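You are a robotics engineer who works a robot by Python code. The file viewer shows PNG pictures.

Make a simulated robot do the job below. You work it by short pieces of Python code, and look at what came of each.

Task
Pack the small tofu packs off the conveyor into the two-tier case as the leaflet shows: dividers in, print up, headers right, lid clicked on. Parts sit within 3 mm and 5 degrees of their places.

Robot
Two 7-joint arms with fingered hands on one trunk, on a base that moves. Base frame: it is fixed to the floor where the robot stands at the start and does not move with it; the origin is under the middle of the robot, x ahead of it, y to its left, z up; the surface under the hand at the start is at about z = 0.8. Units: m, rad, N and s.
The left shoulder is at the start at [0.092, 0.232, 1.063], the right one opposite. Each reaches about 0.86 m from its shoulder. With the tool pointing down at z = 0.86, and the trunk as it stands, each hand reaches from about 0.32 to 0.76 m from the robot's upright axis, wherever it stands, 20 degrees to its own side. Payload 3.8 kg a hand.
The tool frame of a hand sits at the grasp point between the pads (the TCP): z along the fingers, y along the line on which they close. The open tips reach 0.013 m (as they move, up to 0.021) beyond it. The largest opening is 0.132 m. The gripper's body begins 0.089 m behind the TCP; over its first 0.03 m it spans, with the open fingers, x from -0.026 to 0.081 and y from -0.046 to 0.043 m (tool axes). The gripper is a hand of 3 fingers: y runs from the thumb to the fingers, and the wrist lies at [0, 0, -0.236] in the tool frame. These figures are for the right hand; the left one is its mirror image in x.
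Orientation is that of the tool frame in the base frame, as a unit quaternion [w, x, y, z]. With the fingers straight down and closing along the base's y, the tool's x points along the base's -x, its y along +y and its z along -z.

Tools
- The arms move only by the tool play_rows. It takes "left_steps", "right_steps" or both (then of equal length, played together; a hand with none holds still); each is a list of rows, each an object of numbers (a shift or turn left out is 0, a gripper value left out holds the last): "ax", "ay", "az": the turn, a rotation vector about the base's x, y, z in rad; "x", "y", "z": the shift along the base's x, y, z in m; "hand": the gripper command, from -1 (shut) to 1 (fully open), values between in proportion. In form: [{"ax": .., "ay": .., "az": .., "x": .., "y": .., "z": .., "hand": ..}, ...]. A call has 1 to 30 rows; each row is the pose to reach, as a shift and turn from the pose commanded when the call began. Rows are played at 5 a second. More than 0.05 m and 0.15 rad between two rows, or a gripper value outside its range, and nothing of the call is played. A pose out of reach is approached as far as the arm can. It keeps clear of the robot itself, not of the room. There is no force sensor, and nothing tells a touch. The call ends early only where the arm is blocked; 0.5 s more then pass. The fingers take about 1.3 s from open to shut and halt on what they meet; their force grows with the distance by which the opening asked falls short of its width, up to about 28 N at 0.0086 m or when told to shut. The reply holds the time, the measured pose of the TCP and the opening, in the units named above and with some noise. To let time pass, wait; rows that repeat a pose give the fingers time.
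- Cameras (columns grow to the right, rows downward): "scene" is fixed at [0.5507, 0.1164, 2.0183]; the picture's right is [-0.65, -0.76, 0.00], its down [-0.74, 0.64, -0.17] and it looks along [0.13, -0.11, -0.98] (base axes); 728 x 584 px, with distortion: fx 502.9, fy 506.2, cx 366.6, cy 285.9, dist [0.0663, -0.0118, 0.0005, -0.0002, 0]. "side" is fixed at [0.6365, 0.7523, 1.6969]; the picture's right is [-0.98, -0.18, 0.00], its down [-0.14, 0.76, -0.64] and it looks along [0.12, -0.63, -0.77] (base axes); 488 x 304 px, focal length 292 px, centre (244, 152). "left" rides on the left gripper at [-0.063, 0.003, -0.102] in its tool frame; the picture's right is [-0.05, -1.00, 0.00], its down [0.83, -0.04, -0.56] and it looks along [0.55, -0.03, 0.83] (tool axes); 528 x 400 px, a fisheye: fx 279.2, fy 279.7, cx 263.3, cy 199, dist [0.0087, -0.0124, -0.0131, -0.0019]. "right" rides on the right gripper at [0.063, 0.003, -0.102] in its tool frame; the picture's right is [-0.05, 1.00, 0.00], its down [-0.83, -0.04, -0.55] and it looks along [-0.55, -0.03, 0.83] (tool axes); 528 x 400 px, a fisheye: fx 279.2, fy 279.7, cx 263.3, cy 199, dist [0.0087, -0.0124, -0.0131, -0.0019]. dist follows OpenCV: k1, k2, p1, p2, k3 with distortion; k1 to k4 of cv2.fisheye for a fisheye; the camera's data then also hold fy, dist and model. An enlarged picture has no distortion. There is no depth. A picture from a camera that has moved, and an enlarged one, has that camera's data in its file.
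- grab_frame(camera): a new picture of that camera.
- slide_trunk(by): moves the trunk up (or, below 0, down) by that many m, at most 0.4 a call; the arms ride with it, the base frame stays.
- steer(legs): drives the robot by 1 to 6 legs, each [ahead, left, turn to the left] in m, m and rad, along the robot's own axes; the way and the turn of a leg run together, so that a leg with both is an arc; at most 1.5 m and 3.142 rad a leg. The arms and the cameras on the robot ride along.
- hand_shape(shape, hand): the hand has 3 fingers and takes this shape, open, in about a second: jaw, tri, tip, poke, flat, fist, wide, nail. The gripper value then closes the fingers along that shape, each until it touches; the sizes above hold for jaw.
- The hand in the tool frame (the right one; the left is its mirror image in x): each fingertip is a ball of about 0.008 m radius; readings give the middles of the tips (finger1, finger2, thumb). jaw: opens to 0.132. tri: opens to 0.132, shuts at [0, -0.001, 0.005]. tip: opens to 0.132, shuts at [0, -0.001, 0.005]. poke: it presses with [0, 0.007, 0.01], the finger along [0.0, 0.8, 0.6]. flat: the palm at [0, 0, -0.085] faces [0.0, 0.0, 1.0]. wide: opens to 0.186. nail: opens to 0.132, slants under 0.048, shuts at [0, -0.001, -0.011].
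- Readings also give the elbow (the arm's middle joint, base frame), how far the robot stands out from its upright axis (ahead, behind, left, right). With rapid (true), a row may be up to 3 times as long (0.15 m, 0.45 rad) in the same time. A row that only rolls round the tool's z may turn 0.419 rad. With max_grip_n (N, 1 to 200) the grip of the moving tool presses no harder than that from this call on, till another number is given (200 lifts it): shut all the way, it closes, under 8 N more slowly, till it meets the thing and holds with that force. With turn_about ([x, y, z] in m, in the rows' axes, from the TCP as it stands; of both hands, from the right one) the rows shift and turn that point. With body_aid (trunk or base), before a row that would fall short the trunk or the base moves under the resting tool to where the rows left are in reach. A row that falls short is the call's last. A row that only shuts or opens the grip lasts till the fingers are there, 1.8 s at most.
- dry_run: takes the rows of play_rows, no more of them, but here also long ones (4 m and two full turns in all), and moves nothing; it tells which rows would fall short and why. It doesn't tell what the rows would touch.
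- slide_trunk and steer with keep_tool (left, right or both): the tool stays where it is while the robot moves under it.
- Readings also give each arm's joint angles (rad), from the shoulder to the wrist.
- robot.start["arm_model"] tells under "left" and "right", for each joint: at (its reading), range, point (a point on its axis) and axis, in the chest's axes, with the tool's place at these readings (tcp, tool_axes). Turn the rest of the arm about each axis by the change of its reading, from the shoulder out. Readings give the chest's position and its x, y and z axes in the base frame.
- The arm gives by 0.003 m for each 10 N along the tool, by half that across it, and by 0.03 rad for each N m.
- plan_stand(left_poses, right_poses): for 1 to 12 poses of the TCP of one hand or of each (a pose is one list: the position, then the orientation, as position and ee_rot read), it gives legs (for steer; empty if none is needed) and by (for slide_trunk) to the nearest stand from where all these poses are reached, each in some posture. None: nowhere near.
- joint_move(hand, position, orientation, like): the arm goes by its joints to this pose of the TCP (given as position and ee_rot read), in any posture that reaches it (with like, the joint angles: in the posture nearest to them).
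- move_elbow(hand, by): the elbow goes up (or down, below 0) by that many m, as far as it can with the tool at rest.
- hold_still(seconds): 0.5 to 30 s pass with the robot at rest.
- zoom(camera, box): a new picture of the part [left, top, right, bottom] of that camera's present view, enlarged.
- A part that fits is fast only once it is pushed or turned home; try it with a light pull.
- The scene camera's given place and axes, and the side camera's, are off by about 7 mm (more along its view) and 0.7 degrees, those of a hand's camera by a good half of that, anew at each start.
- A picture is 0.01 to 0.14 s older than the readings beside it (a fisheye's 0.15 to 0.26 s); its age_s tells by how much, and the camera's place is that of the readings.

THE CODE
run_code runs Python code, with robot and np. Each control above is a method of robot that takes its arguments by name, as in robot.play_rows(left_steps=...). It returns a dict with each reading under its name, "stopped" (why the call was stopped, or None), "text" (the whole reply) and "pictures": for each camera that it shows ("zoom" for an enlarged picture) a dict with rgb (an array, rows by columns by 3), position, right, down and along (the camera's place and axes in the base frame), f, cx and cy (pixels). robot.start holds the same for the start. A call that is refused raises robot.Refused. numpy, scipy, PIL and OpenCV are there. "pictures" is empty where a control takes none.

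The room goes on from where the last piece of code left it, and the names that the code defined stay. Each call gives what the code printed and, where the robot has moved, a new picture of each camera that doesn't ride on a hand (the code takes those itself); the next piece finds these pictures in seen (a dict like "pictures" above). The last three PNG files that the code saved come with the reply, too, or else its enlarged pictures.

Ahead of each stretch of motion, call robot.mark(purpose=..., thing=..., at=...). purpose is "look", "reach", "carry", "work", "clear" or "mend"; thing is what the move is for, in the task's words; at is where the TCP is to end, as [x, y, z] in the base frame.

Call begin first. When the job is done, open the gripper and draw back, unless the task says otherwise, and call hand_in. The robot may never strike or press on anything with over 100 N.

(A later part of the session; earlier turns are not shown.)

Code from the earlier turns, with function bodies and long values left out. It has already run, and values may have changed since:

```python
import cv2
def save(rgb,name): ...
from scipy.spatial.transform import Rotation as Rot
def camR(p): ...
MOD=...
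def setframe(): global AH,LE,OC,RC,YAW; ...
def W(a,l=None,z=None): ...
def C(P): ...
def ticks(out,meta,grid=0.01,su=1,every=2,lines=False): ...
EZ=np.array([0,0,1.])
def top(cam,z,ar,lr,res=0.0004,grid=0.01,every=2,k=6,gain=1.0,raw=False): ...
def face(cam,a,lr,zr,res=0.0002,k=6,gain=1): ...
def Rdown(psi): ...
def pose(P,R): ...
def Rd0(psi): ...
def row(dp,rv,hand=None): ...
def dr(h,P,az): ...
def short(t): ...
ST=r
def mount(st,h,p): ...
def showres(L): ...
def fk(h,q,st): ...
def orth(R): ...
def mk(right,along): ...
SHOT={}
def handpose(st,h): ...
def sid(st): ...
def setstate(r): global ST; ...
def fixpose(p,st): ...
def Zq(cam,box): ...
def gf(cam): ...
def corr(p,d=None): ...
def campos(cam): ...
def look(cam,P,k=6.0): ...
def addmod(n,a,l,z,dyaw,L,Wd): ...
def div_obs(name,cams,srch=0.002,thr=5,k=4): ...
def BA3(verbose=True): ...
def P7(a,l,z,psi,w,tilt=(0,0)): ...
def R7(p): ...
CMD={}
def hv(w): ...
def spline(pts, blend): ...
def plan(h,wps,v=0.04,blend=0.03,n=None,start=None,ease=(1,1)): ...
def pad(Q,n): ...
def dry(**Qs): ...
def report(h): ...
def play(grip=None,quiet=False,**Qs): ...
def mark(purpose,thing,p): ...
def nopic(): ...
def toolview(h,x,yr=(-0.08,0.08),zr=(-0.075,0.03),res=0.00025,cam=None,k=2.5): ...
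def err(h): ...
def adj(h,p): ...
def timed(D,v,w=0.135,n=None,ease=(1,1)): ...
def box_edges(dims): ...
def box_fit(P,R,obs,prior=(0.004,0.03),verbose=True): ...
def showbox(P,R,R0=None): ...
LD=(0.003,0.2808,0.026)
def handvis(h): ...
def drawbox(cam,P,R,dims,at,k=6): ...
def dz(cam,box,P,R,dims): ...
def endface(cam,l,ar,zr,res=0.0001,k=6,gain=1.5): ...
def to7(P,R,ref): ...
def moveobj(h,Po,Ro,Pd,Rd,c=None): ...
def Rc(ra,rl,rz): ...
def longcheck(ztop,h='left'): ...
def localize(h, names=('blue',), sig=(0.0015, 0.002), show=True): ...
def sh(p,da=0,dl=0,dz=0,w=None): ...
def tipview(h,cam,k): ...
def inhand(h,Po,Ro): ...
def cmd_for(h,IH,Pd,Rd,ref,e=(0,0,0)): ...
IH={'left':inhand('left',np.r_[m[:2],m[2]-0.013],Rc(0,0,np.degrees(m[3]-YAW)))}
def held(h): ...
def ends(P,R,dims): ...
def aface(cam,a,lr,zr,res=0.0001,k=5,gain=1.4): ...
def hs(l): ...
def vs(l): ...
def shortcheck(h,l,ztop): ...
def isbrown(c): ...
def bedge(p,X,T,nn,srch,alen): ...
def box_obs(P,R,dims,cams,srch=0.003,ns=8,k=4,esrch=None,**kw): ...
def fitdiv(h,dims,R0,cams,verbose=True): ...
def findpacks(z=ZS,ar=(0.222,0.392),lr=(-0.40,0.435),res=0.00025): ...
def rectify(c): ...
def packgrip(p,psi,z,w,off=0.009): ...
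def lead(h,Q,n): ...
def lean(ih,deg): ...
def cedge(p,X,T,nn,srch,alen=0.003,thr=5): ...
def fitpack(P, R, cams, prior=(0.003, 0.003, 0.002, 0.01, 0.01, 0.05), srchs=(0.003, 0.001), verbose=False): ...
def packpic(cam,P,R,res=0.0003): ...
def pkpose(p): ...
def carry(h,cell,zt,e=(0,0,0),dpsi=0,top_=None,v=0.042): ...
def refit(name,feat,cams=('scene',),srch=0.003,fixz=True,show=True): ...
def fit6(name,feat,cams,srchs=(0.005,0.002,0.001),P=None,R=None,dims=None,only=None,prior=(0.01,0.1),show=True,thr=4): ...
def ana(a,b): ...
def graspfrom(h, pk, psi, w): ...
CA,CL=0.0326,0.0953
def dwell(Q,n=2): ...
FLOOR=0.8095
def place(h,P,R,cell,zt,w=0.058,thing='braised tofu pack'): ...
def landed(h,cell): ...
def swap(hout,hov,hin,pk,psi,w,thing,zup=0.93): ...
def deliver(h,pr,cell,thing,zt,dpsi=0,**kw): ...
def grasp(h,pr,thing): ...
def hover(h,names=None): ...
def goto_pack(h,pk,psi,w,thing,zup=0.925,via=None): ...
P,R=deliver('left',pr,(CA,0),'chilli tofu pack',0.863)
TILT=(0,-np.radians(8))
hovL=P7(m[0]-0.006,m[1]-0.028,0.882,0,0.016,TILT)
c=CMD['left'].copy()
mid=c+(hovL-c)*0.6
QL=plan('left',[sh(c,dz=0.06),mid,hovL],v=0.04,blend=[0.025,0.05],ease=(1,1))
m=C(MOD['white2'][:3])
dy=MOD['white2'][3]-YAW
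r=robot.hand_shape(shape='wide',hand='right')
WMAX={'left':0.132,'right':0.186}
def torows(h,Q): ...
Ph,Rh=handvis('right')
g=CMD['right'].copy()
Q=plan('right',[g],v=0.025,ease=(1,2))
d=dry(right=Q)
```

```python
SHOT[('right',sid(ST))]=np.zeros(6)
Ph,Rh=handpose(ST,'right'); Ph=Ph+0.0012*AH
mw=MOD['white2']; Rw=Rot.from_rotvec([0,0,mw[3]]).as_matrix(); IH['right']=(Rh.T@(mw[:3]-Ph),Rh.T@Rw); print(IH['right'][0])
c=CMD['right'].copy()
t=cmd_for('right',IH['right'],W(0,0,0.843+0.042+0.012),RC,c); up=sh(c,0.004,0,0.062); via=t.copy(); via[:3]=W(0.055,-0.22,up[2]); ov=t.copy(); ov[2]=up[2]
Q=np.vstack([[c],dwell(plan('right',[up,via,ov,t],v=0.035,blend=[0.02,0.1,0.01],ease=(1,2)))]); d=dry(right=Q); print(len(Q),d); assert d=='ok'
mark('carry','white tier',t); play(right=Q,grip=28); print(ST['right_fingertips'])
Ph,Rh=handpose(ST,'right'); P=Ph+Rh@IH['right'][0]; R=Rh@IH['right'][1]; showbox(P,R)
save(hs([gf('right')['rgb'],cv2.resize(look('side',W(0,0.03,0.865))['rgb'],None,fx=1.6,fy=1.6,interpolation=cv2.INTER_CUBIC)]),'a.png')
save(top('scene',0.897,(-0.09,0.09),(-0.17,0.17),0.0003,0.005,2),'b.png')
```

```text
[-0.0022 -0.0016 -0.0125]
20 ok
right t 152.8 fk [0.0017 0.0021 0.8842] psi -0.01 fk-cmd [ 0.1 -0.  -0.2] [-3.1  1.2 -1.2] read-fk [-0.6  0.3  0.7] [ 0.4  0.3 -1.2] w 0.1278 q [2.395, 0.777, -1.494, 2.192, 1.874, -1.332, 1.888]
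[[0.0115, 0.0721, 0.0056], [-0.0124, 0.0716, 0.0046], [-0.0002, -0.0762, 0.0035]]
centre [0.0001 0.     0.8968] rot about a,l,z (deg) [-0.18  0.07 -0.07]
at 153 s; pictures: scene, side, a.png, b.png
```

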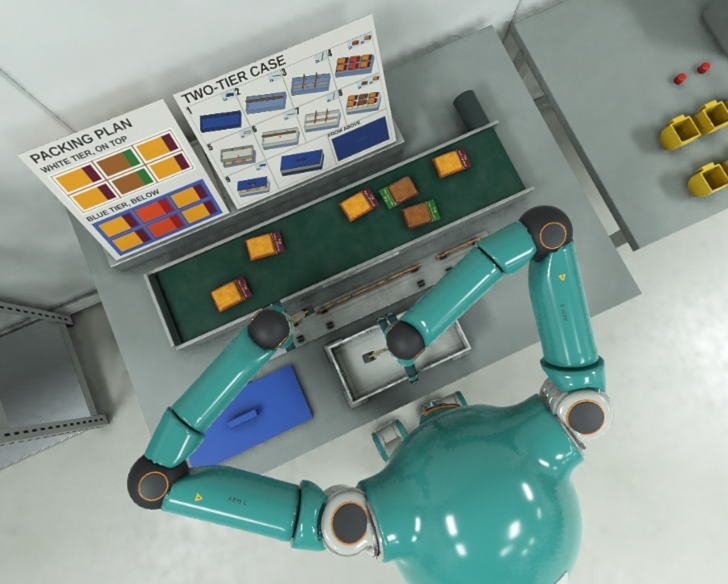

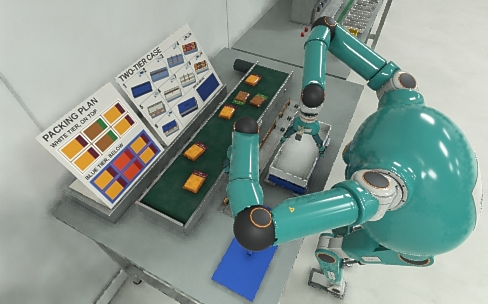

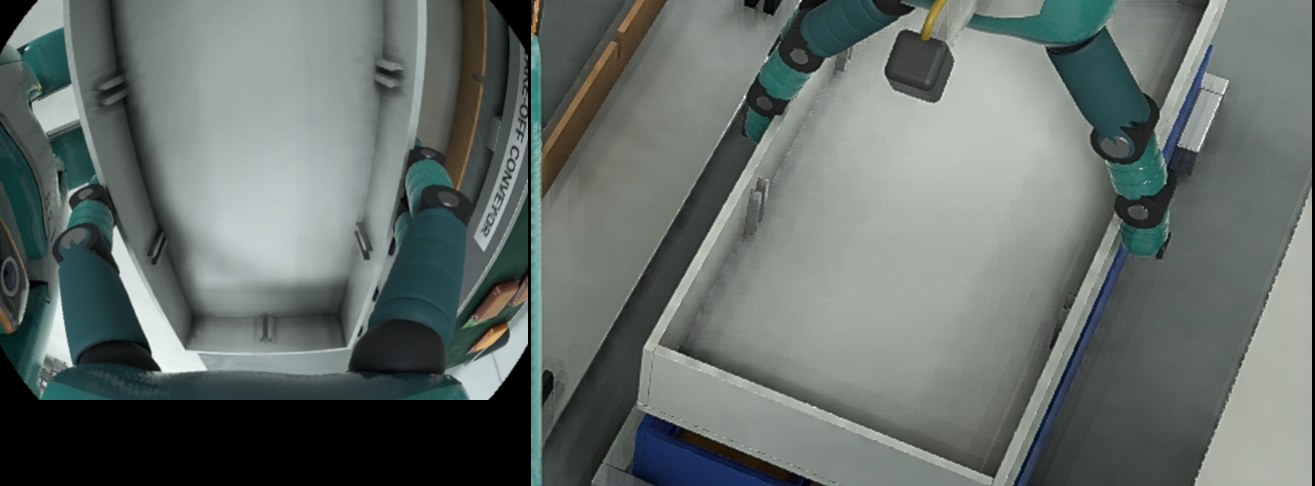

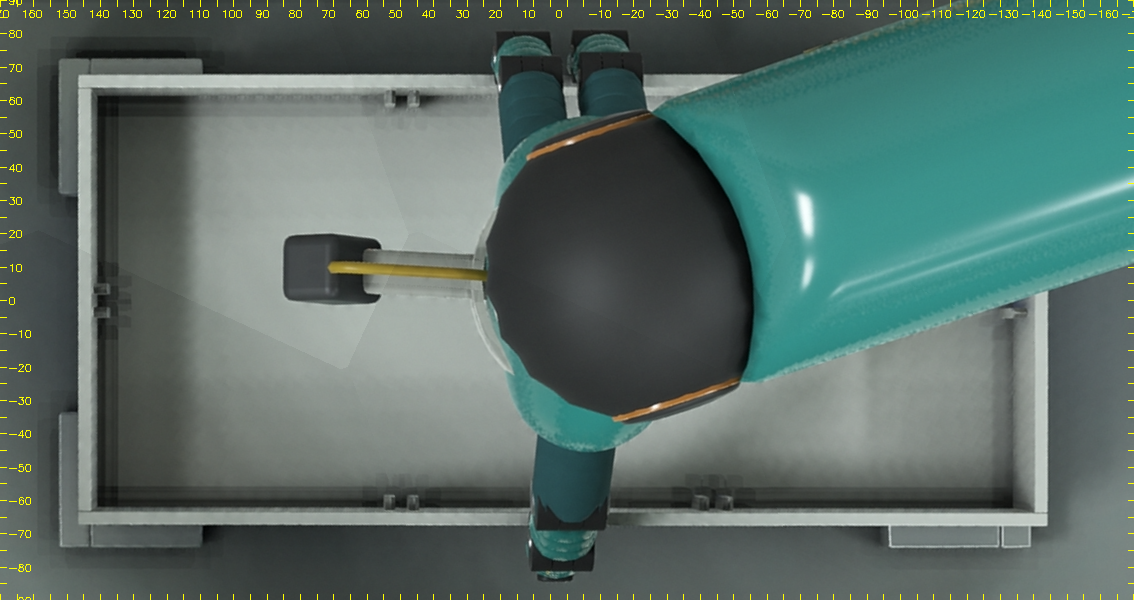

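```python
L=localize('right',('long1',),sig=(0.0015,0.002))
P,R=fit6('white2','lum',['scene','side'],srchs=(0.003,0.001),P=P,R=R,dims=(0.2906,0.1353),prior=(0.003,0.02))
P2,R2=fit6('white2','lum',['scene','side','right'],srchs=(0.002,0.001),P=P,R=R,dims=(0.2906,0.1353),prior=(0.003,0.02))
save(vs([endface('side',0.1453+C(P)[1],(-0.08,0.08),(0.82,0.91),res=0.00016,gain=1.1),hs([face('side',-0.0677,(-0.15,0.15),(0.80,0.91),0.0003)])]),'a.png')
```

```text
loc right 3 edges [('long1', 'F')] med mm 0.06 vis-fk [-0.1  0.1 -0.1] [ 0.5  0.1 -0.5] hand [0.0016 0.0022 0.8841]
scene F [ 0.4 -0.   0.   0.1 -0.1]; scene N [ 0.   0.  -0.   0.1 -0.   0.   0. ]; scene L [-0.1 -0.   0.1 -0. ]; scene R [-0.1 -0. ]; side F [-2.2 -0.   0.1  0.1]; side R [-0.1  0.1]
sd [ 0.1  0.1  0.5  5.7 11.   1. ]
centre [0.0001 0.0015 0.8967] rot about a,l,z (deg) [-0.77 -0.07 -0.04]
scene F [ 0.4 -0.   0.1  0.1 -0.1]; scene N [-0.  -0.  -0.1 -0.   0.1  0.  -0. ]; scene L [-0.2 -0.1  0.   0. ]; scene R [-0.1  0. ]; side F [-2.1  0.1  0.1  0.1]; side R [-0.5 -0.2]; right F [-0.  -0.  -0.1 -0.1 -0.2]; right N [0.  0.2]; right R [0.2 0.7]
sd [0.1 0.1 0.2 2.3 3.9 0.9]
centre [0.0001 0.0015 0.8968] rot about a,l,z (deg) [-0.87  0.31 -0.08]
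at 153 s; pictures: a.png
```

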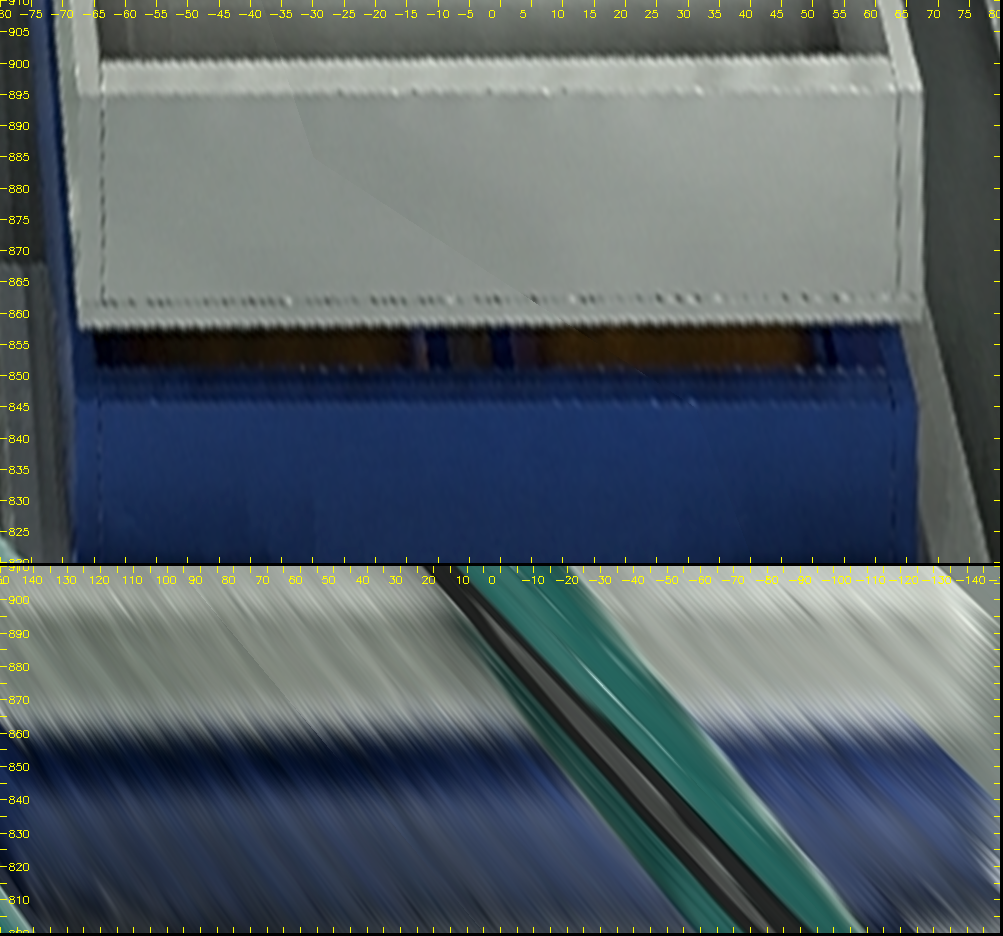

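```python
Po,Ro=W(0.0001,0.0015,0.8967),Rc(-0.75,-0.15,-0.05)
t=moveobj('right',Po,Ro,W(0,0,0.8875),RC)
Q=dwell(plan('right',[t],v=0.006,ease=(0,1)),1)
mark('carry','white tier',sh(t,dz=-0.007)); play(right=Q)
P,R=fit6('white2','lum',['scene','side'],srchs=(0.002,0.001),P=W(0,0,0.8875),R=RC.copy(),dims=(0.2906,0.1353),prior=(0.003,0.02))
save(endface('side',0.1453,(-0.08,0.08),(0.82,0.90),res=0.00016,gain=1.1),'a.png')
```

```text
right t 153.8 fk [0.0018 0.0018 0.8757] psi 0.04 fk-cmd [0.3 0.9 0.4] [-1.7  3.1 -3.7] read-fk [-0.7 -0.3  0.4] [-3.2  0.3  2.1] w 0.1278 q [2.374, 0.782, -1.503, 2.204, 1.847, -1.311, 1.894]
scene F [0.  0.  0.1 0. ]; scene N [-0.1  0.   0.  -0.   0.   0.1 -0. ]; scene L [-0.1  0.1  0.1  0. ]; scene R [0.  0.1]; side F [-2.3  0.   0.   0.1]; side R [-0.   0.1]
sd [ 0.1  0.1  0.5  5.6 10.8  1. ]
centre [0.     0.0004 0.8876] rot about a,l,z (deg) [-0.14  0.2  -0.1 ]
at 154 s; pictures: scene, side, a.png
```

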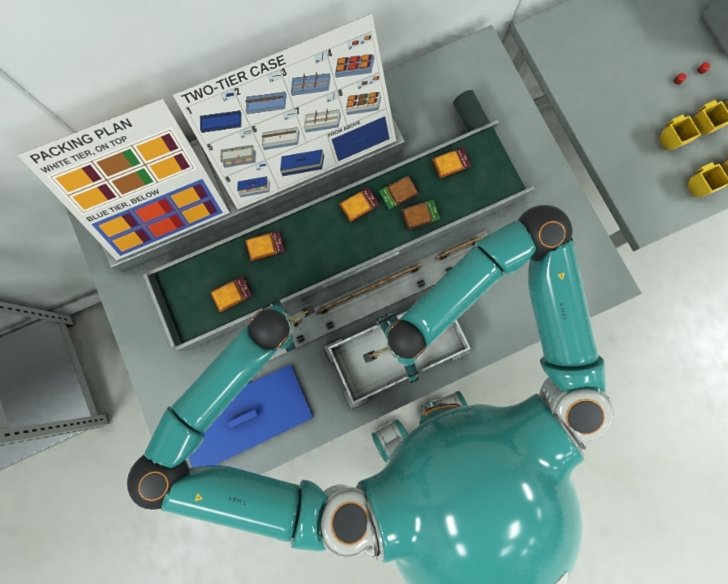

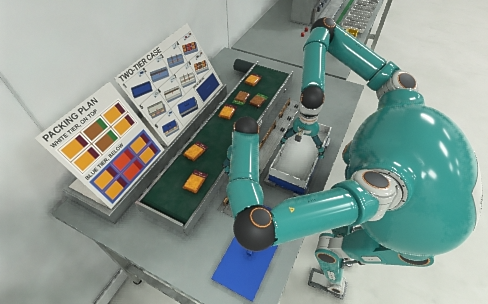

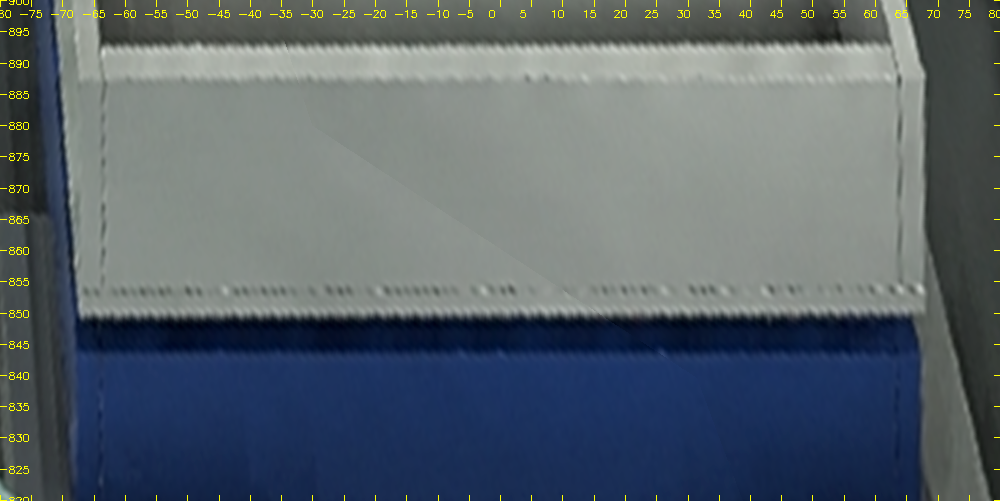

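```python
c=CMD['right'].copy()
Q=np.array([sh(c,0,-0.0003,z) for z in(-0.002,-0.0045,-0.007,-0.0095,-0.012,-0.012)])
mark('carry','white tier',Q[-1]); play(right=Q); print(ST['right_fingertips'])
P,R=fit6('white2','lum',['scene','side'],srchs=(0.002,0.001),P=W(0,0,0.881),R=RC.copy(),dims=(0.2906,0.1353),prior=(0.003,0.02))
save(vs([endface('side',0.1453,(-0.08,0.08),(0.82,0.90),res=0.00016,gain=1.1),face('side',-0.0677,(-0.15,0.15),(0.80,0.90),0.0003)]),'a.png')
```

```text
right t 155.1 fk [0.0013 0.0009 0.8683] psi 0.04 fk-cmd [-0.2  0.3  5. ] [-0.8  4.  -3.4] read-fk [-0.8 -0.1  0.4] [-1.4 -0.3  1.8] w 0.1275 q [2.36, 0.778, -1.513, 2.21, 1.826, -1.302, 1.901]
[[0.0115, 0.0721, 0.0056], [-0.0124, 0.0716, 0.0046], [-0.0002, -0.0762, 0.0035]]
scene F [ 0.   0.1  0.1 -0.1]; scene N [-0.1  0.1 -0.1  0.   0.1 -0.   0. ]; scene L [-0.1  0.   0.   0. ]; scene R [-0.1  0.1]; side F [-2.2  0.   0.1  0.1]; side R [-0.  0.]
sd [ 0.1  0.1  0.5  5.6 10.8  1. ]
centre [-0.0002 -0.0004  0.8808] rot about a,l,z (deg) [-0.09  0.21 -0.04]
at 155 s; pictures: scene, side, a.png
```

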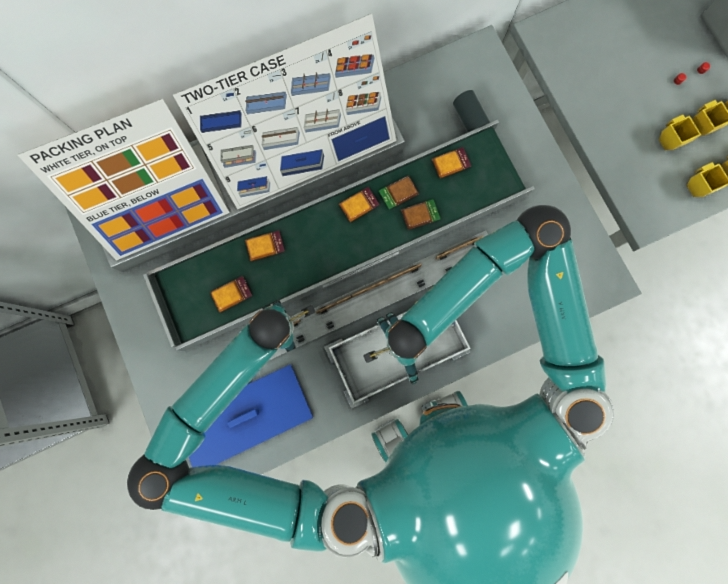

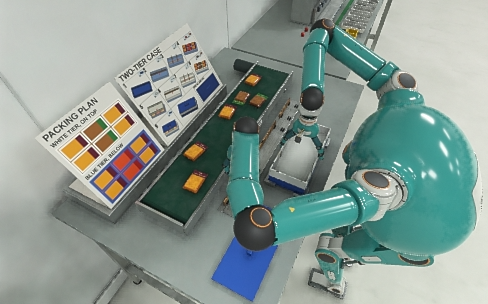

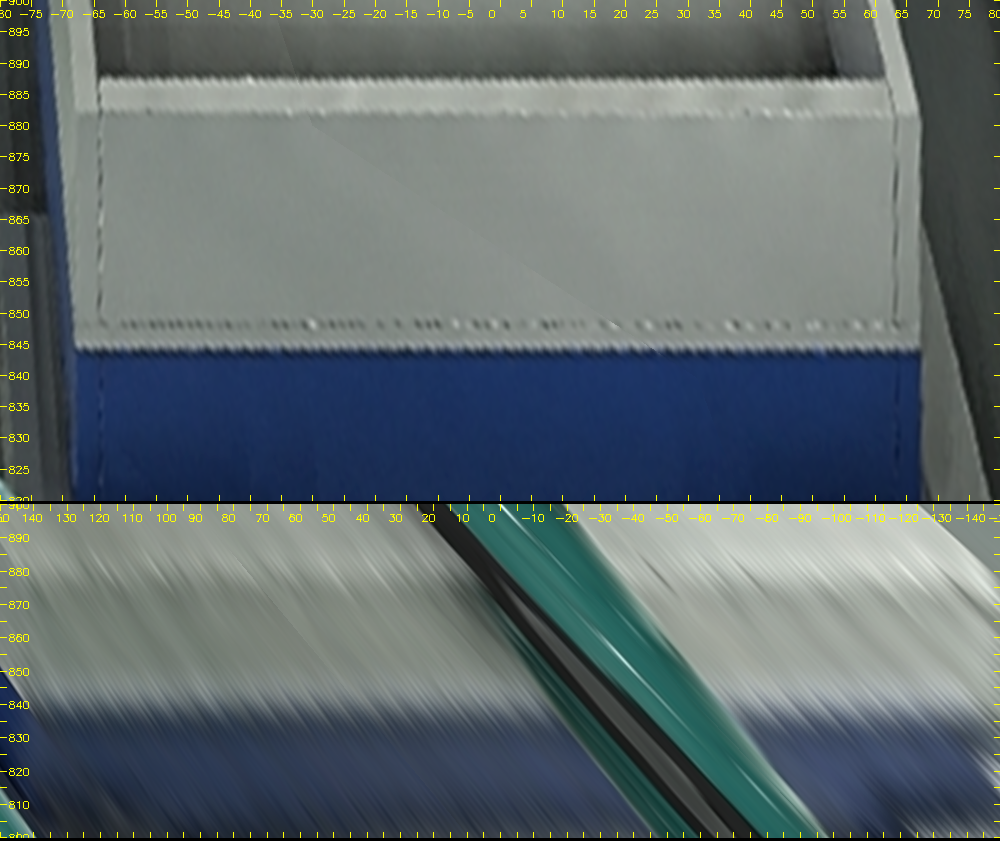

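```python
c=CMD['right'].copy(); op=sh(c,dz=0.004,w=0.162)
m=C(MOD['long1'][:3]); print(m,np.degrees(MOD['long1'][3]-YAW))
hov=P7(m[0]-0.007,m[1],0.880,0,0.017,TILT)
mark('clear','white tier',sh(op,dz=0.06)); play(right=np.array([sh(c,dz=0.004),op]),quiet=True)
Q=plan('right',[sh(op,dz=0.065),P7(0.11,0,0.935,0,0.017,(0,-0.1)),P7(m[0]-0.012,m[1],0.925,0,0.017,TILT),hov],v=0.03,blend=[0.02,0.02,0.02],ease=(1,2)); Q=dwell(Q,1)
d=dry(right=Q); print(len(Q),d,np.round(Q[:,6],3)); assert d=='ok'
mark('reach','long divider',hov); play(right=Q); print(ST['right_fingertips'])
addmod('wtop',0,0,0.8808,0,0.2906,0.1353); refit('wtop','lum',('scene','side'),fixz=False)
L=localize('right',('long1','sRF','wtop'),sig=(0.002,0.002))
save(hs([gf('right')['rgb'],tipview('right','right',3)[:400]]),'a.png')
```

```text
[0.1614 0.0004 0.8307] -0.018748952200834834
13 ok [0.162 0.162 0.149 0.122 0.094 0.067 0.039 0.019 0.017 0.017 0.017 0.017 0.017]
right t 160.0 fk [0.1531 0.0008 0.8802] psi 0.00 fk-cmd [-1.3  0.5  0.2] [-1.1  0.5 -3.2] read-fk [ 0.6 -0.3  0.4] [0.3 0.2 0.2] w 0.02 q [2.34, 0.789, -1.56, 1.827, 1.726, -1.375, 1.529]
[[0.0122, 0.018, 0.0051], [-0.0112, 0.0174, 0.0046], [0.0003, -0.0205, 0.0032]]
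wtop 33 [('scene', 'F'), ('scene', 'L'), ('scene', 'N'), ('scene', 'R'), ('side', 'F'), ('side', 'R')] [-0.0003 -0.0004  0.8811] yaw -0.03 med 0.06
loc right 9 edges [('long1', 'F'), ('sRF', 'F'), ('wtop', 'R')] med mm 0.02 vis-fk [ 2.6  3.7 -2.7] [ 0.1 -0.3  0.9] hand [0.1557 0.0045 0.8774]
at 160 s; pictures: scene, side, a.png
```

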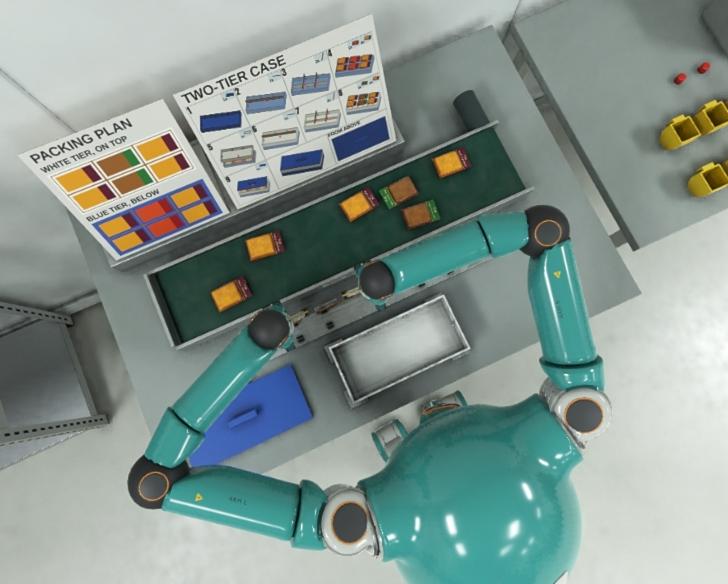

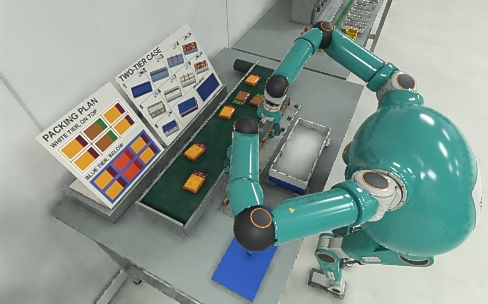

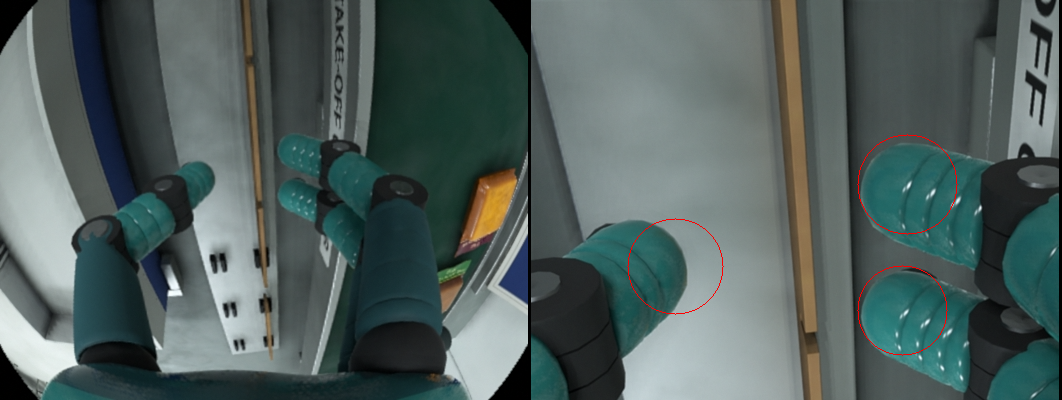

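```python
L=localize('right',('long1','sRF'),sig=(0.002,0.002))
Ph,Rh=handvis('right'); c=CMD['right'].copy(); g=c.copy(); d_=C(Ph); g=sh(c,0.1606-d_[0],0,0.8268-d_[2])
Q=np.array([c+(g-c)*u for u in(0.08,0.2,0.35,0.5,0.72,0.92,1,1)])
Q[:,:2]=[c[:2]+(g-c)[:2]*u for u in(0.1,0.3,0.55,0.8,0.95,1,1,1)]
mark('reach','long divider',g); play(right=Q); print(ST['right_fingertips'])
L=localize('right',('long1','sRF'),sig=(0.002,0.002))
save(hs([gf('right')['rgb'],tipview('right','right',3)[:400]]),'a.png')
save(top('right',0.8307,(0.14,0.18),(-0.16,0.07),0.0002,0.005,2,k=4),'b.png')
```

```text
loc right 10 edges [('long1', 'F'), ('long1', 'R'), ('sRF', 'F'), ('sRF', 'R')] med mm 0.03 vis-fk [ 2.4  0.  -0.6] [ 0.4 -0.2  0.9] hand [0.1555 0.0009 0.8795]
right t 162.0 fk [ 0.1583 -0.0001  0.8283] psi 0.00 fk-cmd [-1.2 -0.5  1. ] [-3.1 -0.4 -1.1] read-fk [ 0.9 -0.8 -0.4] [-0.4  0.7 -3.6] w 0.0167 q [2.278, 0.757, -1.625, 1.826, 1.639, -1.297, 1.552]
[[0.0122, 0.018, 0.0051], [-0.0119, 0.0158, 0.0048], [0.0001, -0.0183, 0.0038]]
loc right 4 edges [('long1', 'F'), ('sRF', 'F')] med mm 0.02 vis-fk [ 2.3 -0.   0.2] [ 0.1 -0.2 -1.2] hand [ 0.1606 -0.0002  0.8285]
at 162 s; pictures: scene, side, a.png, b.png
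```

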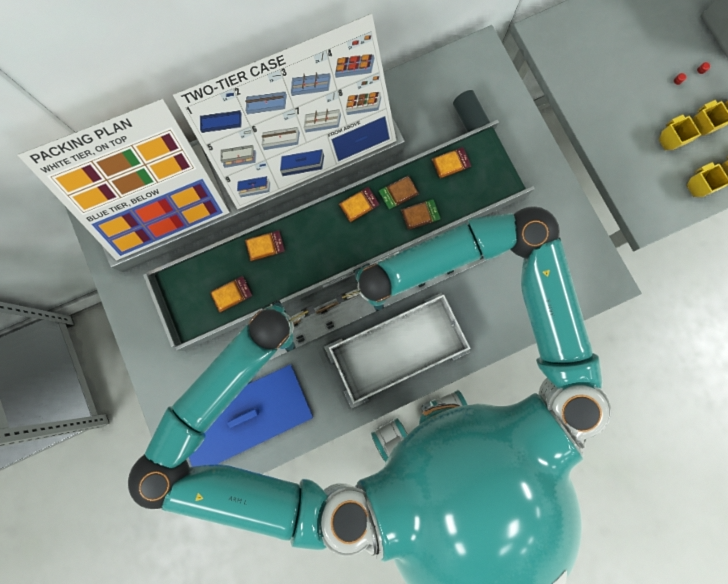

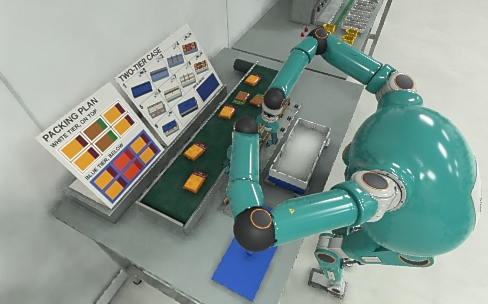

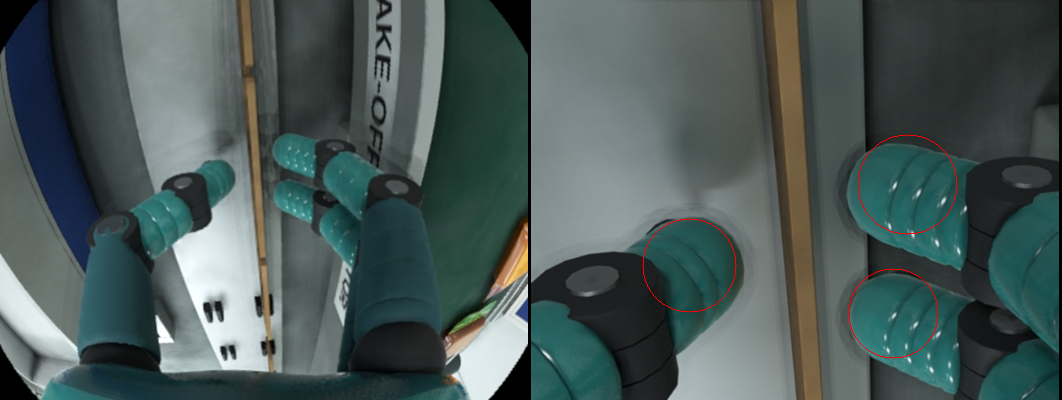

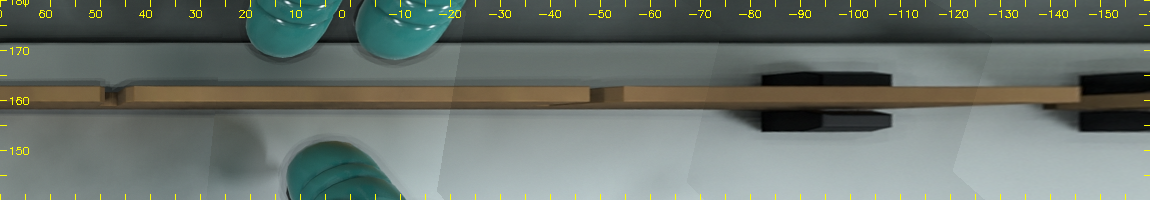

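```python
def natural(h,centre,deg=3.2):
    # divider in the hand: upright in the tool but for its usual lean
    Ph,Rh=handvis(h); p=Rh.T@(centre-Ph); top_=Rh.T@(centre+0.013*EZ-Ph)
    return lean((np.array([p[0],-0.0003,top_[2]+0.013]),Rdown(0).T@RC),deg)
key=('right',sid(ST)); SHOT[key][:3]+=camR(gf('right'))@(0.0009*LE-0.0025*EZ); print(C(handvis('right')[0]))
mm=MOD['long1']; IH['right']=natural('right',np.r_[mm[:2],mm[2]-0.013]); print(IH['right'][0])
c=sh(CMD['right'],w=0)
mark('reach','long divider',c); play(right=[c],quiet=True); print(ST['right_gripper_width'],ST['right_fingertips'])
WT=C(MOD['wtop'][:3]); WY=np.degrees(MOD['wtop'][3]-YAW)
tgt=cmd_for('right',IH['right'],W(WT[0],WT[1],0.8995),Rc(0,0,WY),c,(0.0005,0.0005,-0.0005))
up=sh(c,-0.002,0,0.092); ov=sh(tgt,dz=0.012)
Q=dwell(plan('right',[sh(c,0,0,0.02),up,ov,tgt],v=0.03,blend=[0.005,0.02,0.02],start=c,ease=(1,2))); d=dry(right=Q); print(len(Q),d); assert d=='ok'
mark('carry','long divider',tgt); play(right=Q)
L=localize('right',('wtop',),sig=(0.002,0.002))
P,R=held('right'); showbox(P,R)
P,R=fitdiv('right',LD,RC,['scene','right','side'])
def longcheck(ztop,h):
    a=hs([top('scene',ztop,(-0.012,0.012),(0.11,0.15),0.0001,0.005,1),top('scene',ztop,(-0.012,0.012),(-0.15,-0.11),0.0001,0.005,1)])
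    b=hs([endface('side',0.1404,(-0.02,0.02),(ztop-0.04,ztop+0.008),gain=1),endface(h,-0.1404,(-0.02,0.02),(ztop-0.05,ztop+0.008),gain=1)])
    return vs([a,b])
save(hs([longcheck(0.9125,'right'),gf('right')['rgb']]),'a.png')
```

```text
[0.1606 0.0007 0.826 ]
[-0.0003 -0.0005  0.0084]
0.0001 [[0.0122, 0.007, 0.0054], [-0.0119, 0.0076, 0.0051], [0.0004, -0.0065, 0.004]]
13 ok
right t 165.8 fk [-0.0012  0.0001  0.909 ] psi -0.03 fk-cmd [-0.4  0.7  0.6] [ 0.3 -2.6 -2. ] read-fk [ 0.4 -0.1  0.3] [ 1.6 -2.8  0.1] w 0.0001 q [2.456, 0.801, -1.45, 2.227, 1.894, -1.368, 1.927]
loc right 11 edges [('wtop', 'F'), ('wtop', 'N'), ('wtop', 'R')] med mm 0.03 vis-fk [ 1.4 -0.   0.1] [ 0.8 -0.1  1.3] hand [0.0003 0.0001 0.9091]
centre [ 0.0003 -0.0003  0.9007] rot about a,l,z (deg) [ 0.06 -0.15 -0.07]
scene e3 ax0 [0.1 0.1 0.1]; scene e4 ax1 [1.8 0.  0. ]; scene e7 ax1 [0. 0.]; right e1 ax0 [0. 0. 0.]; right e4 ax1 [ 0.   0.1  0.   0.  -1.2 -0.  -0.  -0. ]; right e7 ax1 [-0.1 -0.   0.1 -0.1  0.   0.1  0.   0. ]; right e8 ax2 [-0. -0.]; side e4 ax1 [-0.   0.  -0.1 -0.1  0.   0.1  0.1]; side e7 ax1 [-0.3 -0.2  0.1 -0.1 -0.1 -0.1 -0.1]; side e11 ax2 [-0.3 -0.4]
sd [0.1 0.2 0.5 4.  3.  0.5]
centre [ 0.0001 -0.0013  0.9008] rot about a,l,z (deg) [-0.55  3.38  0.41]
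end -1 top [ 0.0019 -0.1416  0.9151] bottom [ 0.0004 -0.1418  0.8892]
end 1 top [-0.0002  0.1392  0.9125] bottom [-0.0018  0.1389  0.8865]
at 166 s; pictures: scene, side, a.png
```

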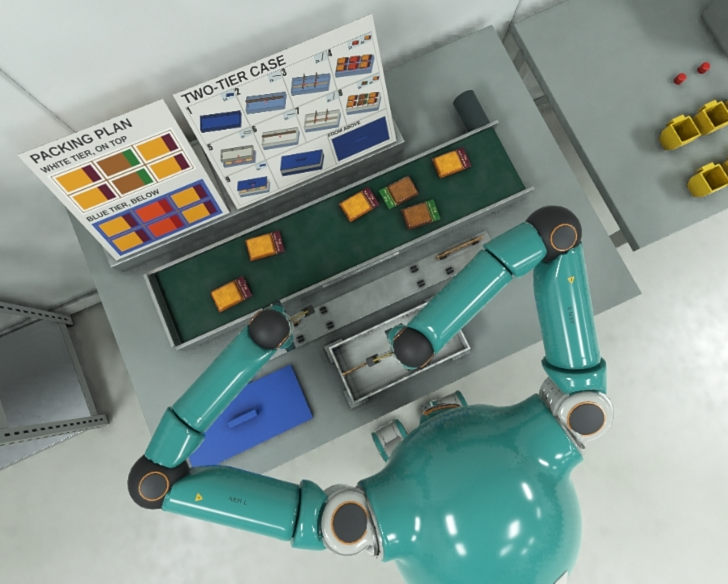

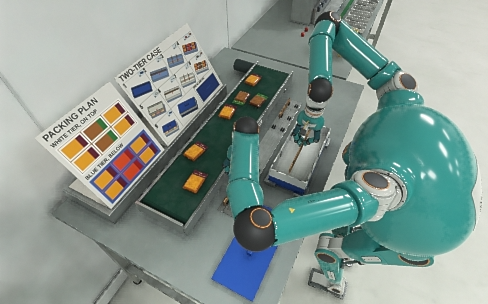

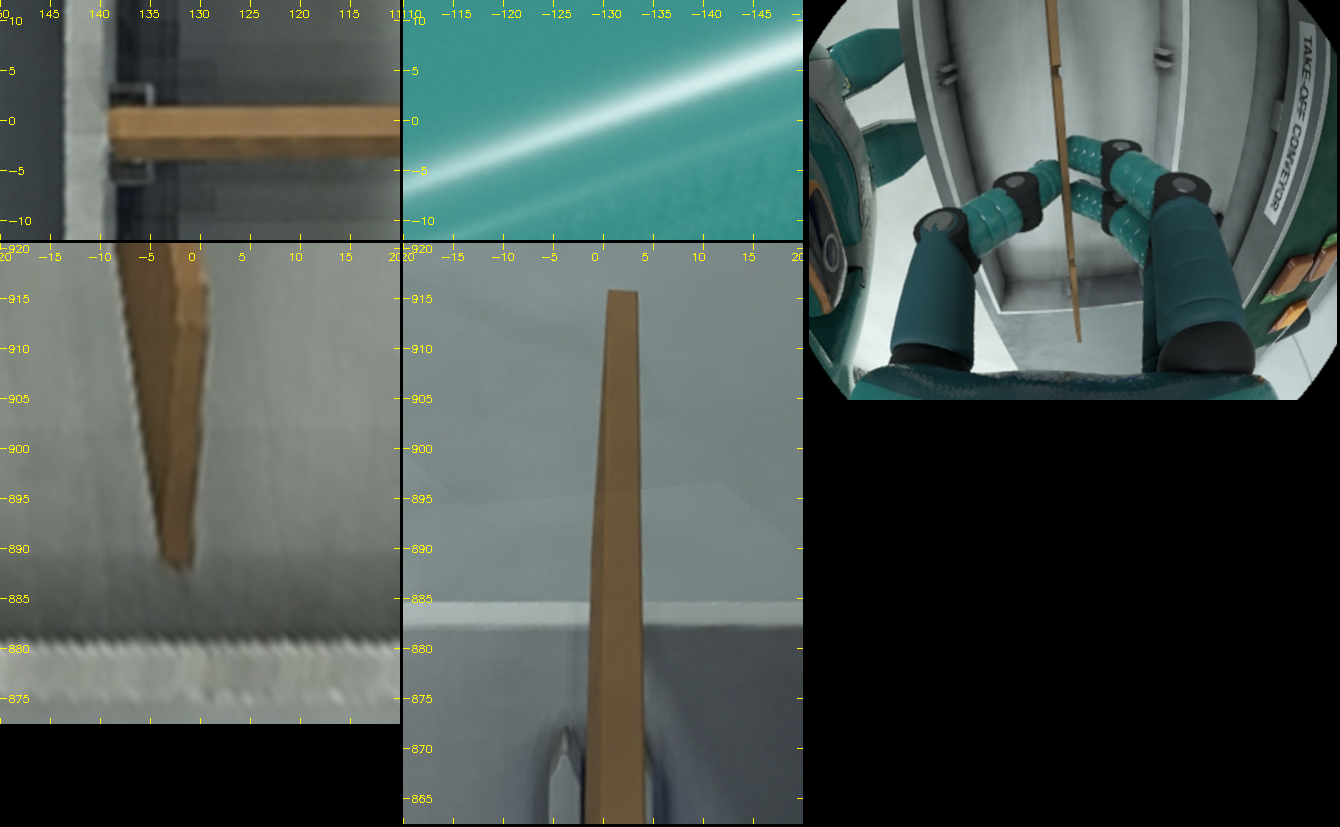

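```python
Po,Ro=W(0.0000,-0.0013,0.9003),Rc(-0.72,3.5,0.43); IH['right']=inhand('right',Po,Ro)
t=moveobj('right',Po,Ro,W(WT[0],WT[1],0.8968),Rc(0,0,WY))
Q=dwell(plan('right',[t],v=0.006,ease=(0,1)),1)
mark('carry','long divider',sh(t,dz=-0.036)); play(right=Q)
L=localize('right',('wtop',),sig=(0.002,0.002))
P,R=held('right'); showbox(P,R)
P,R=fitdiv('right',LD,RC,['scene','right','side'])
save(longcheck(0.9098,'right'),'a.png')
```

```text
right t 166.7 fk [-0.0018  0.0015  0.9054] psi -0.51 fk-cmd [-0.3  1.4  0.6] [2.6 2.  2.8] read-fk [-0.3 -0.7  0.8] [ 0.7 -1.5 -2.3] w 0.0001 q [2.48, 0.792, -1.475, 2.271, 1.833, -1.337, 1.991]
loc right 11 edges [('wtop', 'F'), ('wtop', 'N'), ('wtop', 'R')] med mm 0.05 vis-fk [ 1.4  0.4 -0.1] [-0.3  1.5 -1.9] hand [-0.0004  0.0019  0.9054]
centre [-0.0002  0.0007  0.8965] rot about a,l,z (deg) [0.07 0.35 0.07]
scene e3 ax0 [0. 0. 0.]; scene e4 ax1 [-0.4 -0.3 -0.3]; scene e7 ax1 [0.1 0.1 0.1]; right e1 ax0 [0. 0. 0.]; right e4 ax1 [ 0.1  0.1  0.   0.  -1.   0.   0.1  0.1]; right e7 ax1 [ 0.  -0.   0.  -0.   0.   0.1 -0.  -0.1]; right e8 ax2 [-0.1 -0.1]; side e2 ax0 [0. 0. 0.]; side e4 ax1 [ 0.  -0.2 -0.1 -0.2 -0.2 -0.1 -0.1]; side e7 ax1 [-0.2 -2.4  0.1  0.2 -0.1  0.  -0.  -0. ]; side e11 ax2 [-0.2 -0.2]
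sd [0.1 0.2 0.3 1.7 3.  0.5]
centre [-0.0001  0.0009  0.8973] rot about a,l,z (deg) [0.37 0.26 0.12]
end -1 top [ 0.0002 -0.1396  0.9094] bottom [ 0.0001 -0.1394  0.8834]
end 1 top [-0.0004  0.1412  0.9112] bottom [-0.0005  0.1414  0.8852]
at 167 s; pictures: scene, side, a.png
```

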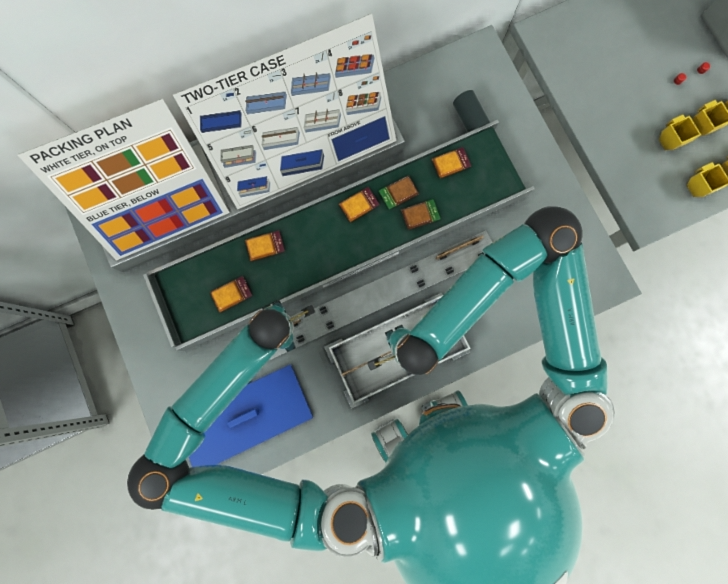

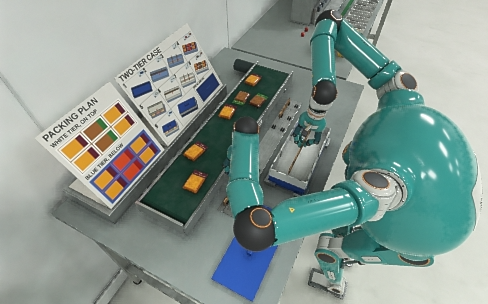

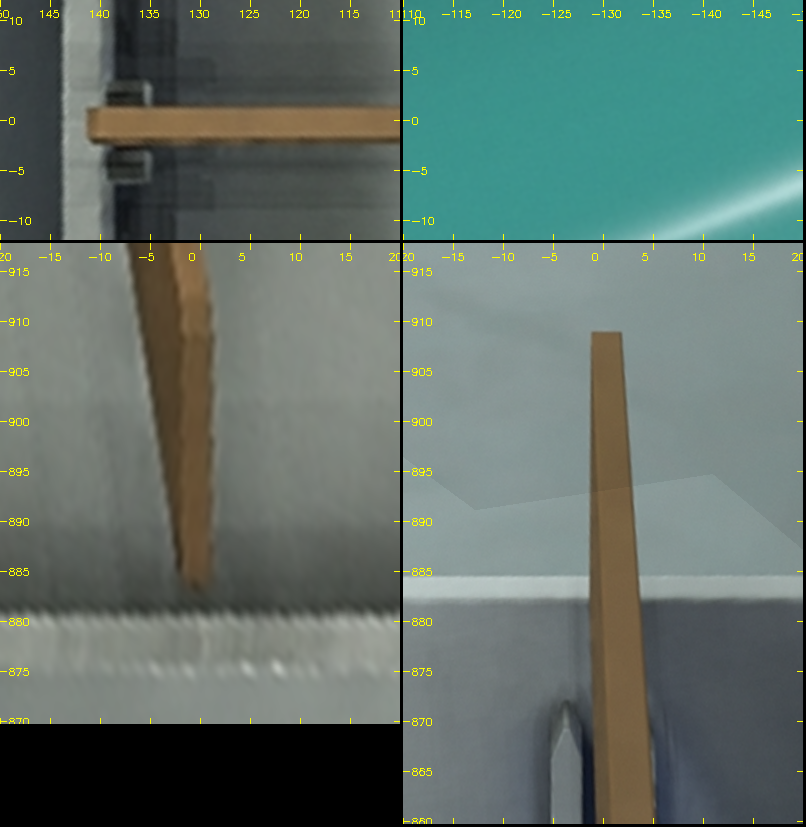

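```python
c=CMD['right'].copy()
Q=np.array([sh(c,-0.0002,-0.0012,z) for z in(-0.001,-0.004,-0.010,-0.017,-0.024,-0.031,-0.0355,-0.038,-0.038)])
mark('carry','long divider',Q[-1]); play(right=Q)
L=localize('right',('wtop',),sig=(0.002,0.002))
P,R=held('right'); showbox(P,R)
save(longcheck(0.8736,'right'),'a.png')
```

```text
right t 168.6 fk [-0.0019 -0.0002  0.8695] psi -0.51 fk-cmd [-0.2  0.8  2.6] [ 3.4 -0.6  1.6] read-fk [ 1.1 -1.2  0. ] [ 0.1  1.2 -3.8] w 0.0001 q [2.419, 0.761, -1.532, 2.302, 1.719, -1.299, 2.046]
loc right 9 edges [('wtop', 'F'), ('wtop', 'N'), ('wtop', 'R')] med mm 0.01 vis-fk [ 1.4  0.2 -0.7] [0.2 0.4 0.4] hand [-0.0005 -0.      0.8688]
centre [-0.0002 -0.0013  0.86  ] rot about a,l,z (deg) [0.14 0.14 0.12]
at 169 s; pictures: scene, side, a.png
```

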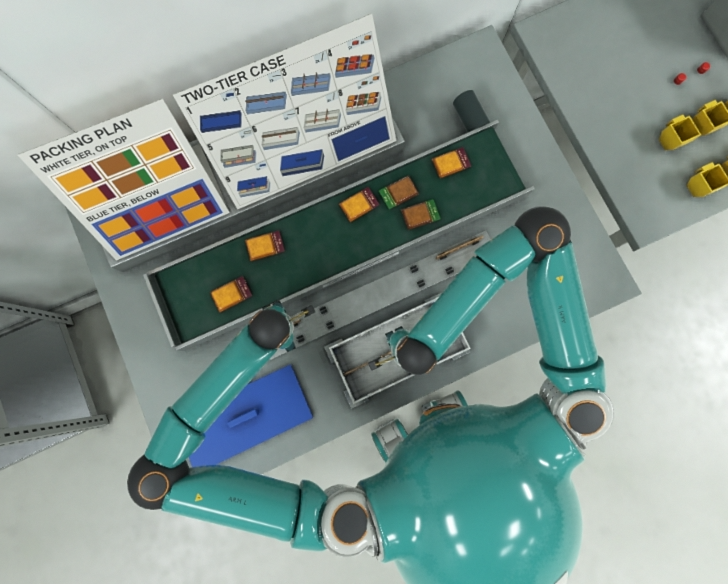

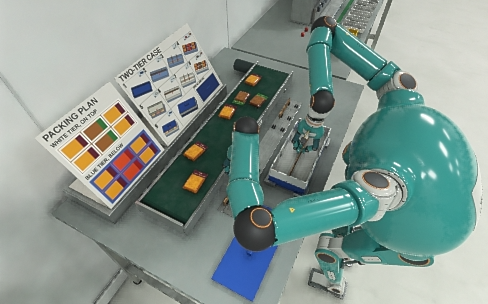

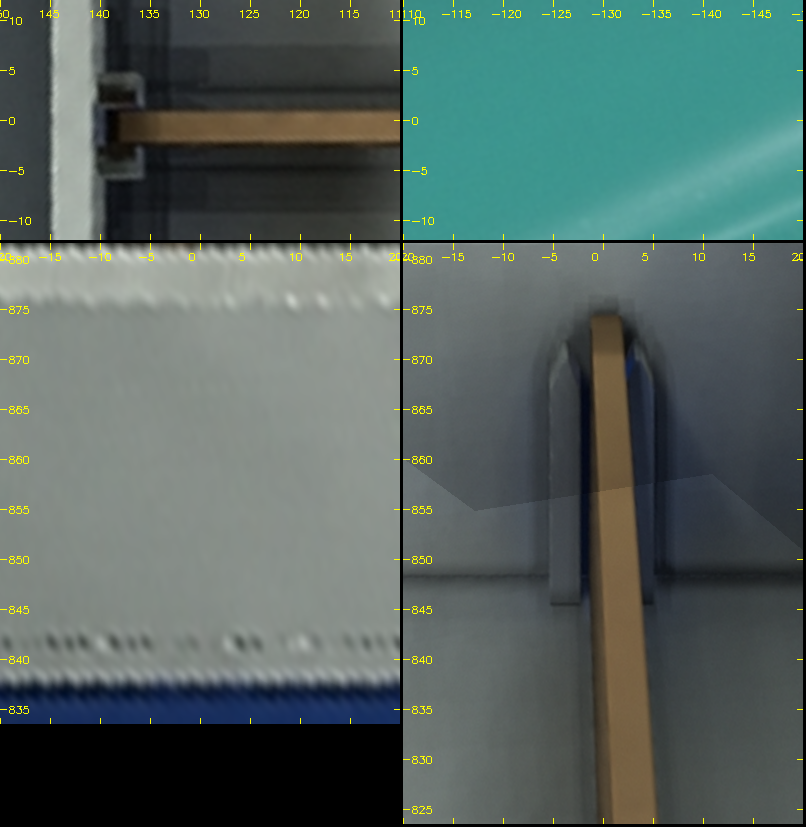

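```python
L=localize('left',('sLF',),sig=(0.0015,0.002))
Ph,Rh=handvis('left'); d_=C(Ph); m=C(MOD['sLF'][:3]); cL=CMD['left'].copy(); gL=sh(cL,m[0]-0.0007-d_[0],0,0.8275-d_[2]); print(np.round((gL-cL)[:3]@RC*1000,1))
QL=np.array([cL+(gL-cL)*u for u in(0.15,0.45,0.75,0.95,1,1)]); QL[:,:2]=[cL[:2]+(gL-cL)[:2]*u for u in(0.25,0.65,0.92,1,1,1)]
c=CMD['right'].copy(); c1=sh(c,0,0.0007,0.0015)
mark('clear','long divider',sh(c,dz=0.06)); play(right=np.array([c1,sh(c1,w=0.017)]),quiet=True)
mr=C(MOD['sRF'][:3]); hov=P7(mr[0]-0.008,mr[1]-0.028,0.880,0,0.017,TILT)
op=CMD['right'].copy(); QR=plan('right',[sh(op,dz=0.06),sh(hov,-0.005,0,0.045),hov],v=0.04,blend=[0.025,0.03],ease=(1,2))
QL=lead('left',QL,len(QR)); d=dry(left=QL,right=QR); print(len(QR),d); assert d=='ok'
mark('reach','short divider',gL); play(left=QL,right=QR)
L=localize('left',('sLF',),sig=(0.0015,0.002))
save(hs([gf('left')['rgb'],tipview('left','left',3)[:400]]),'a.png')
save(vs([top('left',0.8307,(0.15,0.175),(0.16,0.33),0.00015,0.005,2,k=4),top('scene',0.874,(-0.012,0.012),(-0.15,0.15),0.00025,0.005,2)]),'b.png')
```

```text
loc left 5 edges [('sLF', 'F'), ('sLF', 'L')] med mm 0.02 vis-fk [ 1.2 -1.  -0.7] [-0.3 -0.2  0.4] hand [0.1561 0.2182 0.8822]
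[  4.8   0.  -54.7]
12 ok
left t 172.7 fk [0.1604 0.2172 0.8279] psi -0.01 fk-cmd [ 0.1 -0.3  0.6] [1.9 2.1 0.4] read-fk [ 0.  -0.6 -0.1] [-0.1 -0.9 -0.2] w 0.0163 q [1.953, 1.384, -1.4, 2.1, -1.597, 1.367, -1.972]
right t 172.7 fk [ 0.1537 -0.2722  0.8798] psi 0.00 fk-cmd [ 0.6  1.  -0.2] [ 1.7  1.2 -1.4] read-fk [ 0.9 -1.2  0.9] [ 0.2 -0.1 -0.2] w 0.0173 q [2.168, 1.59, -1.548, 2.114, 1.695, -1.368, 0.997]
loc left 5 edges [('sLF', 'F'), ('sLF', 'L')] med mm 0.04 vis-fk [ 1.5 -0.5 -0.5] [-0.2 -0.1  0.3] hand [0.1619 0.2168 0.8274]
at 173 s; pictures: scene, side, a.png, b.png
```

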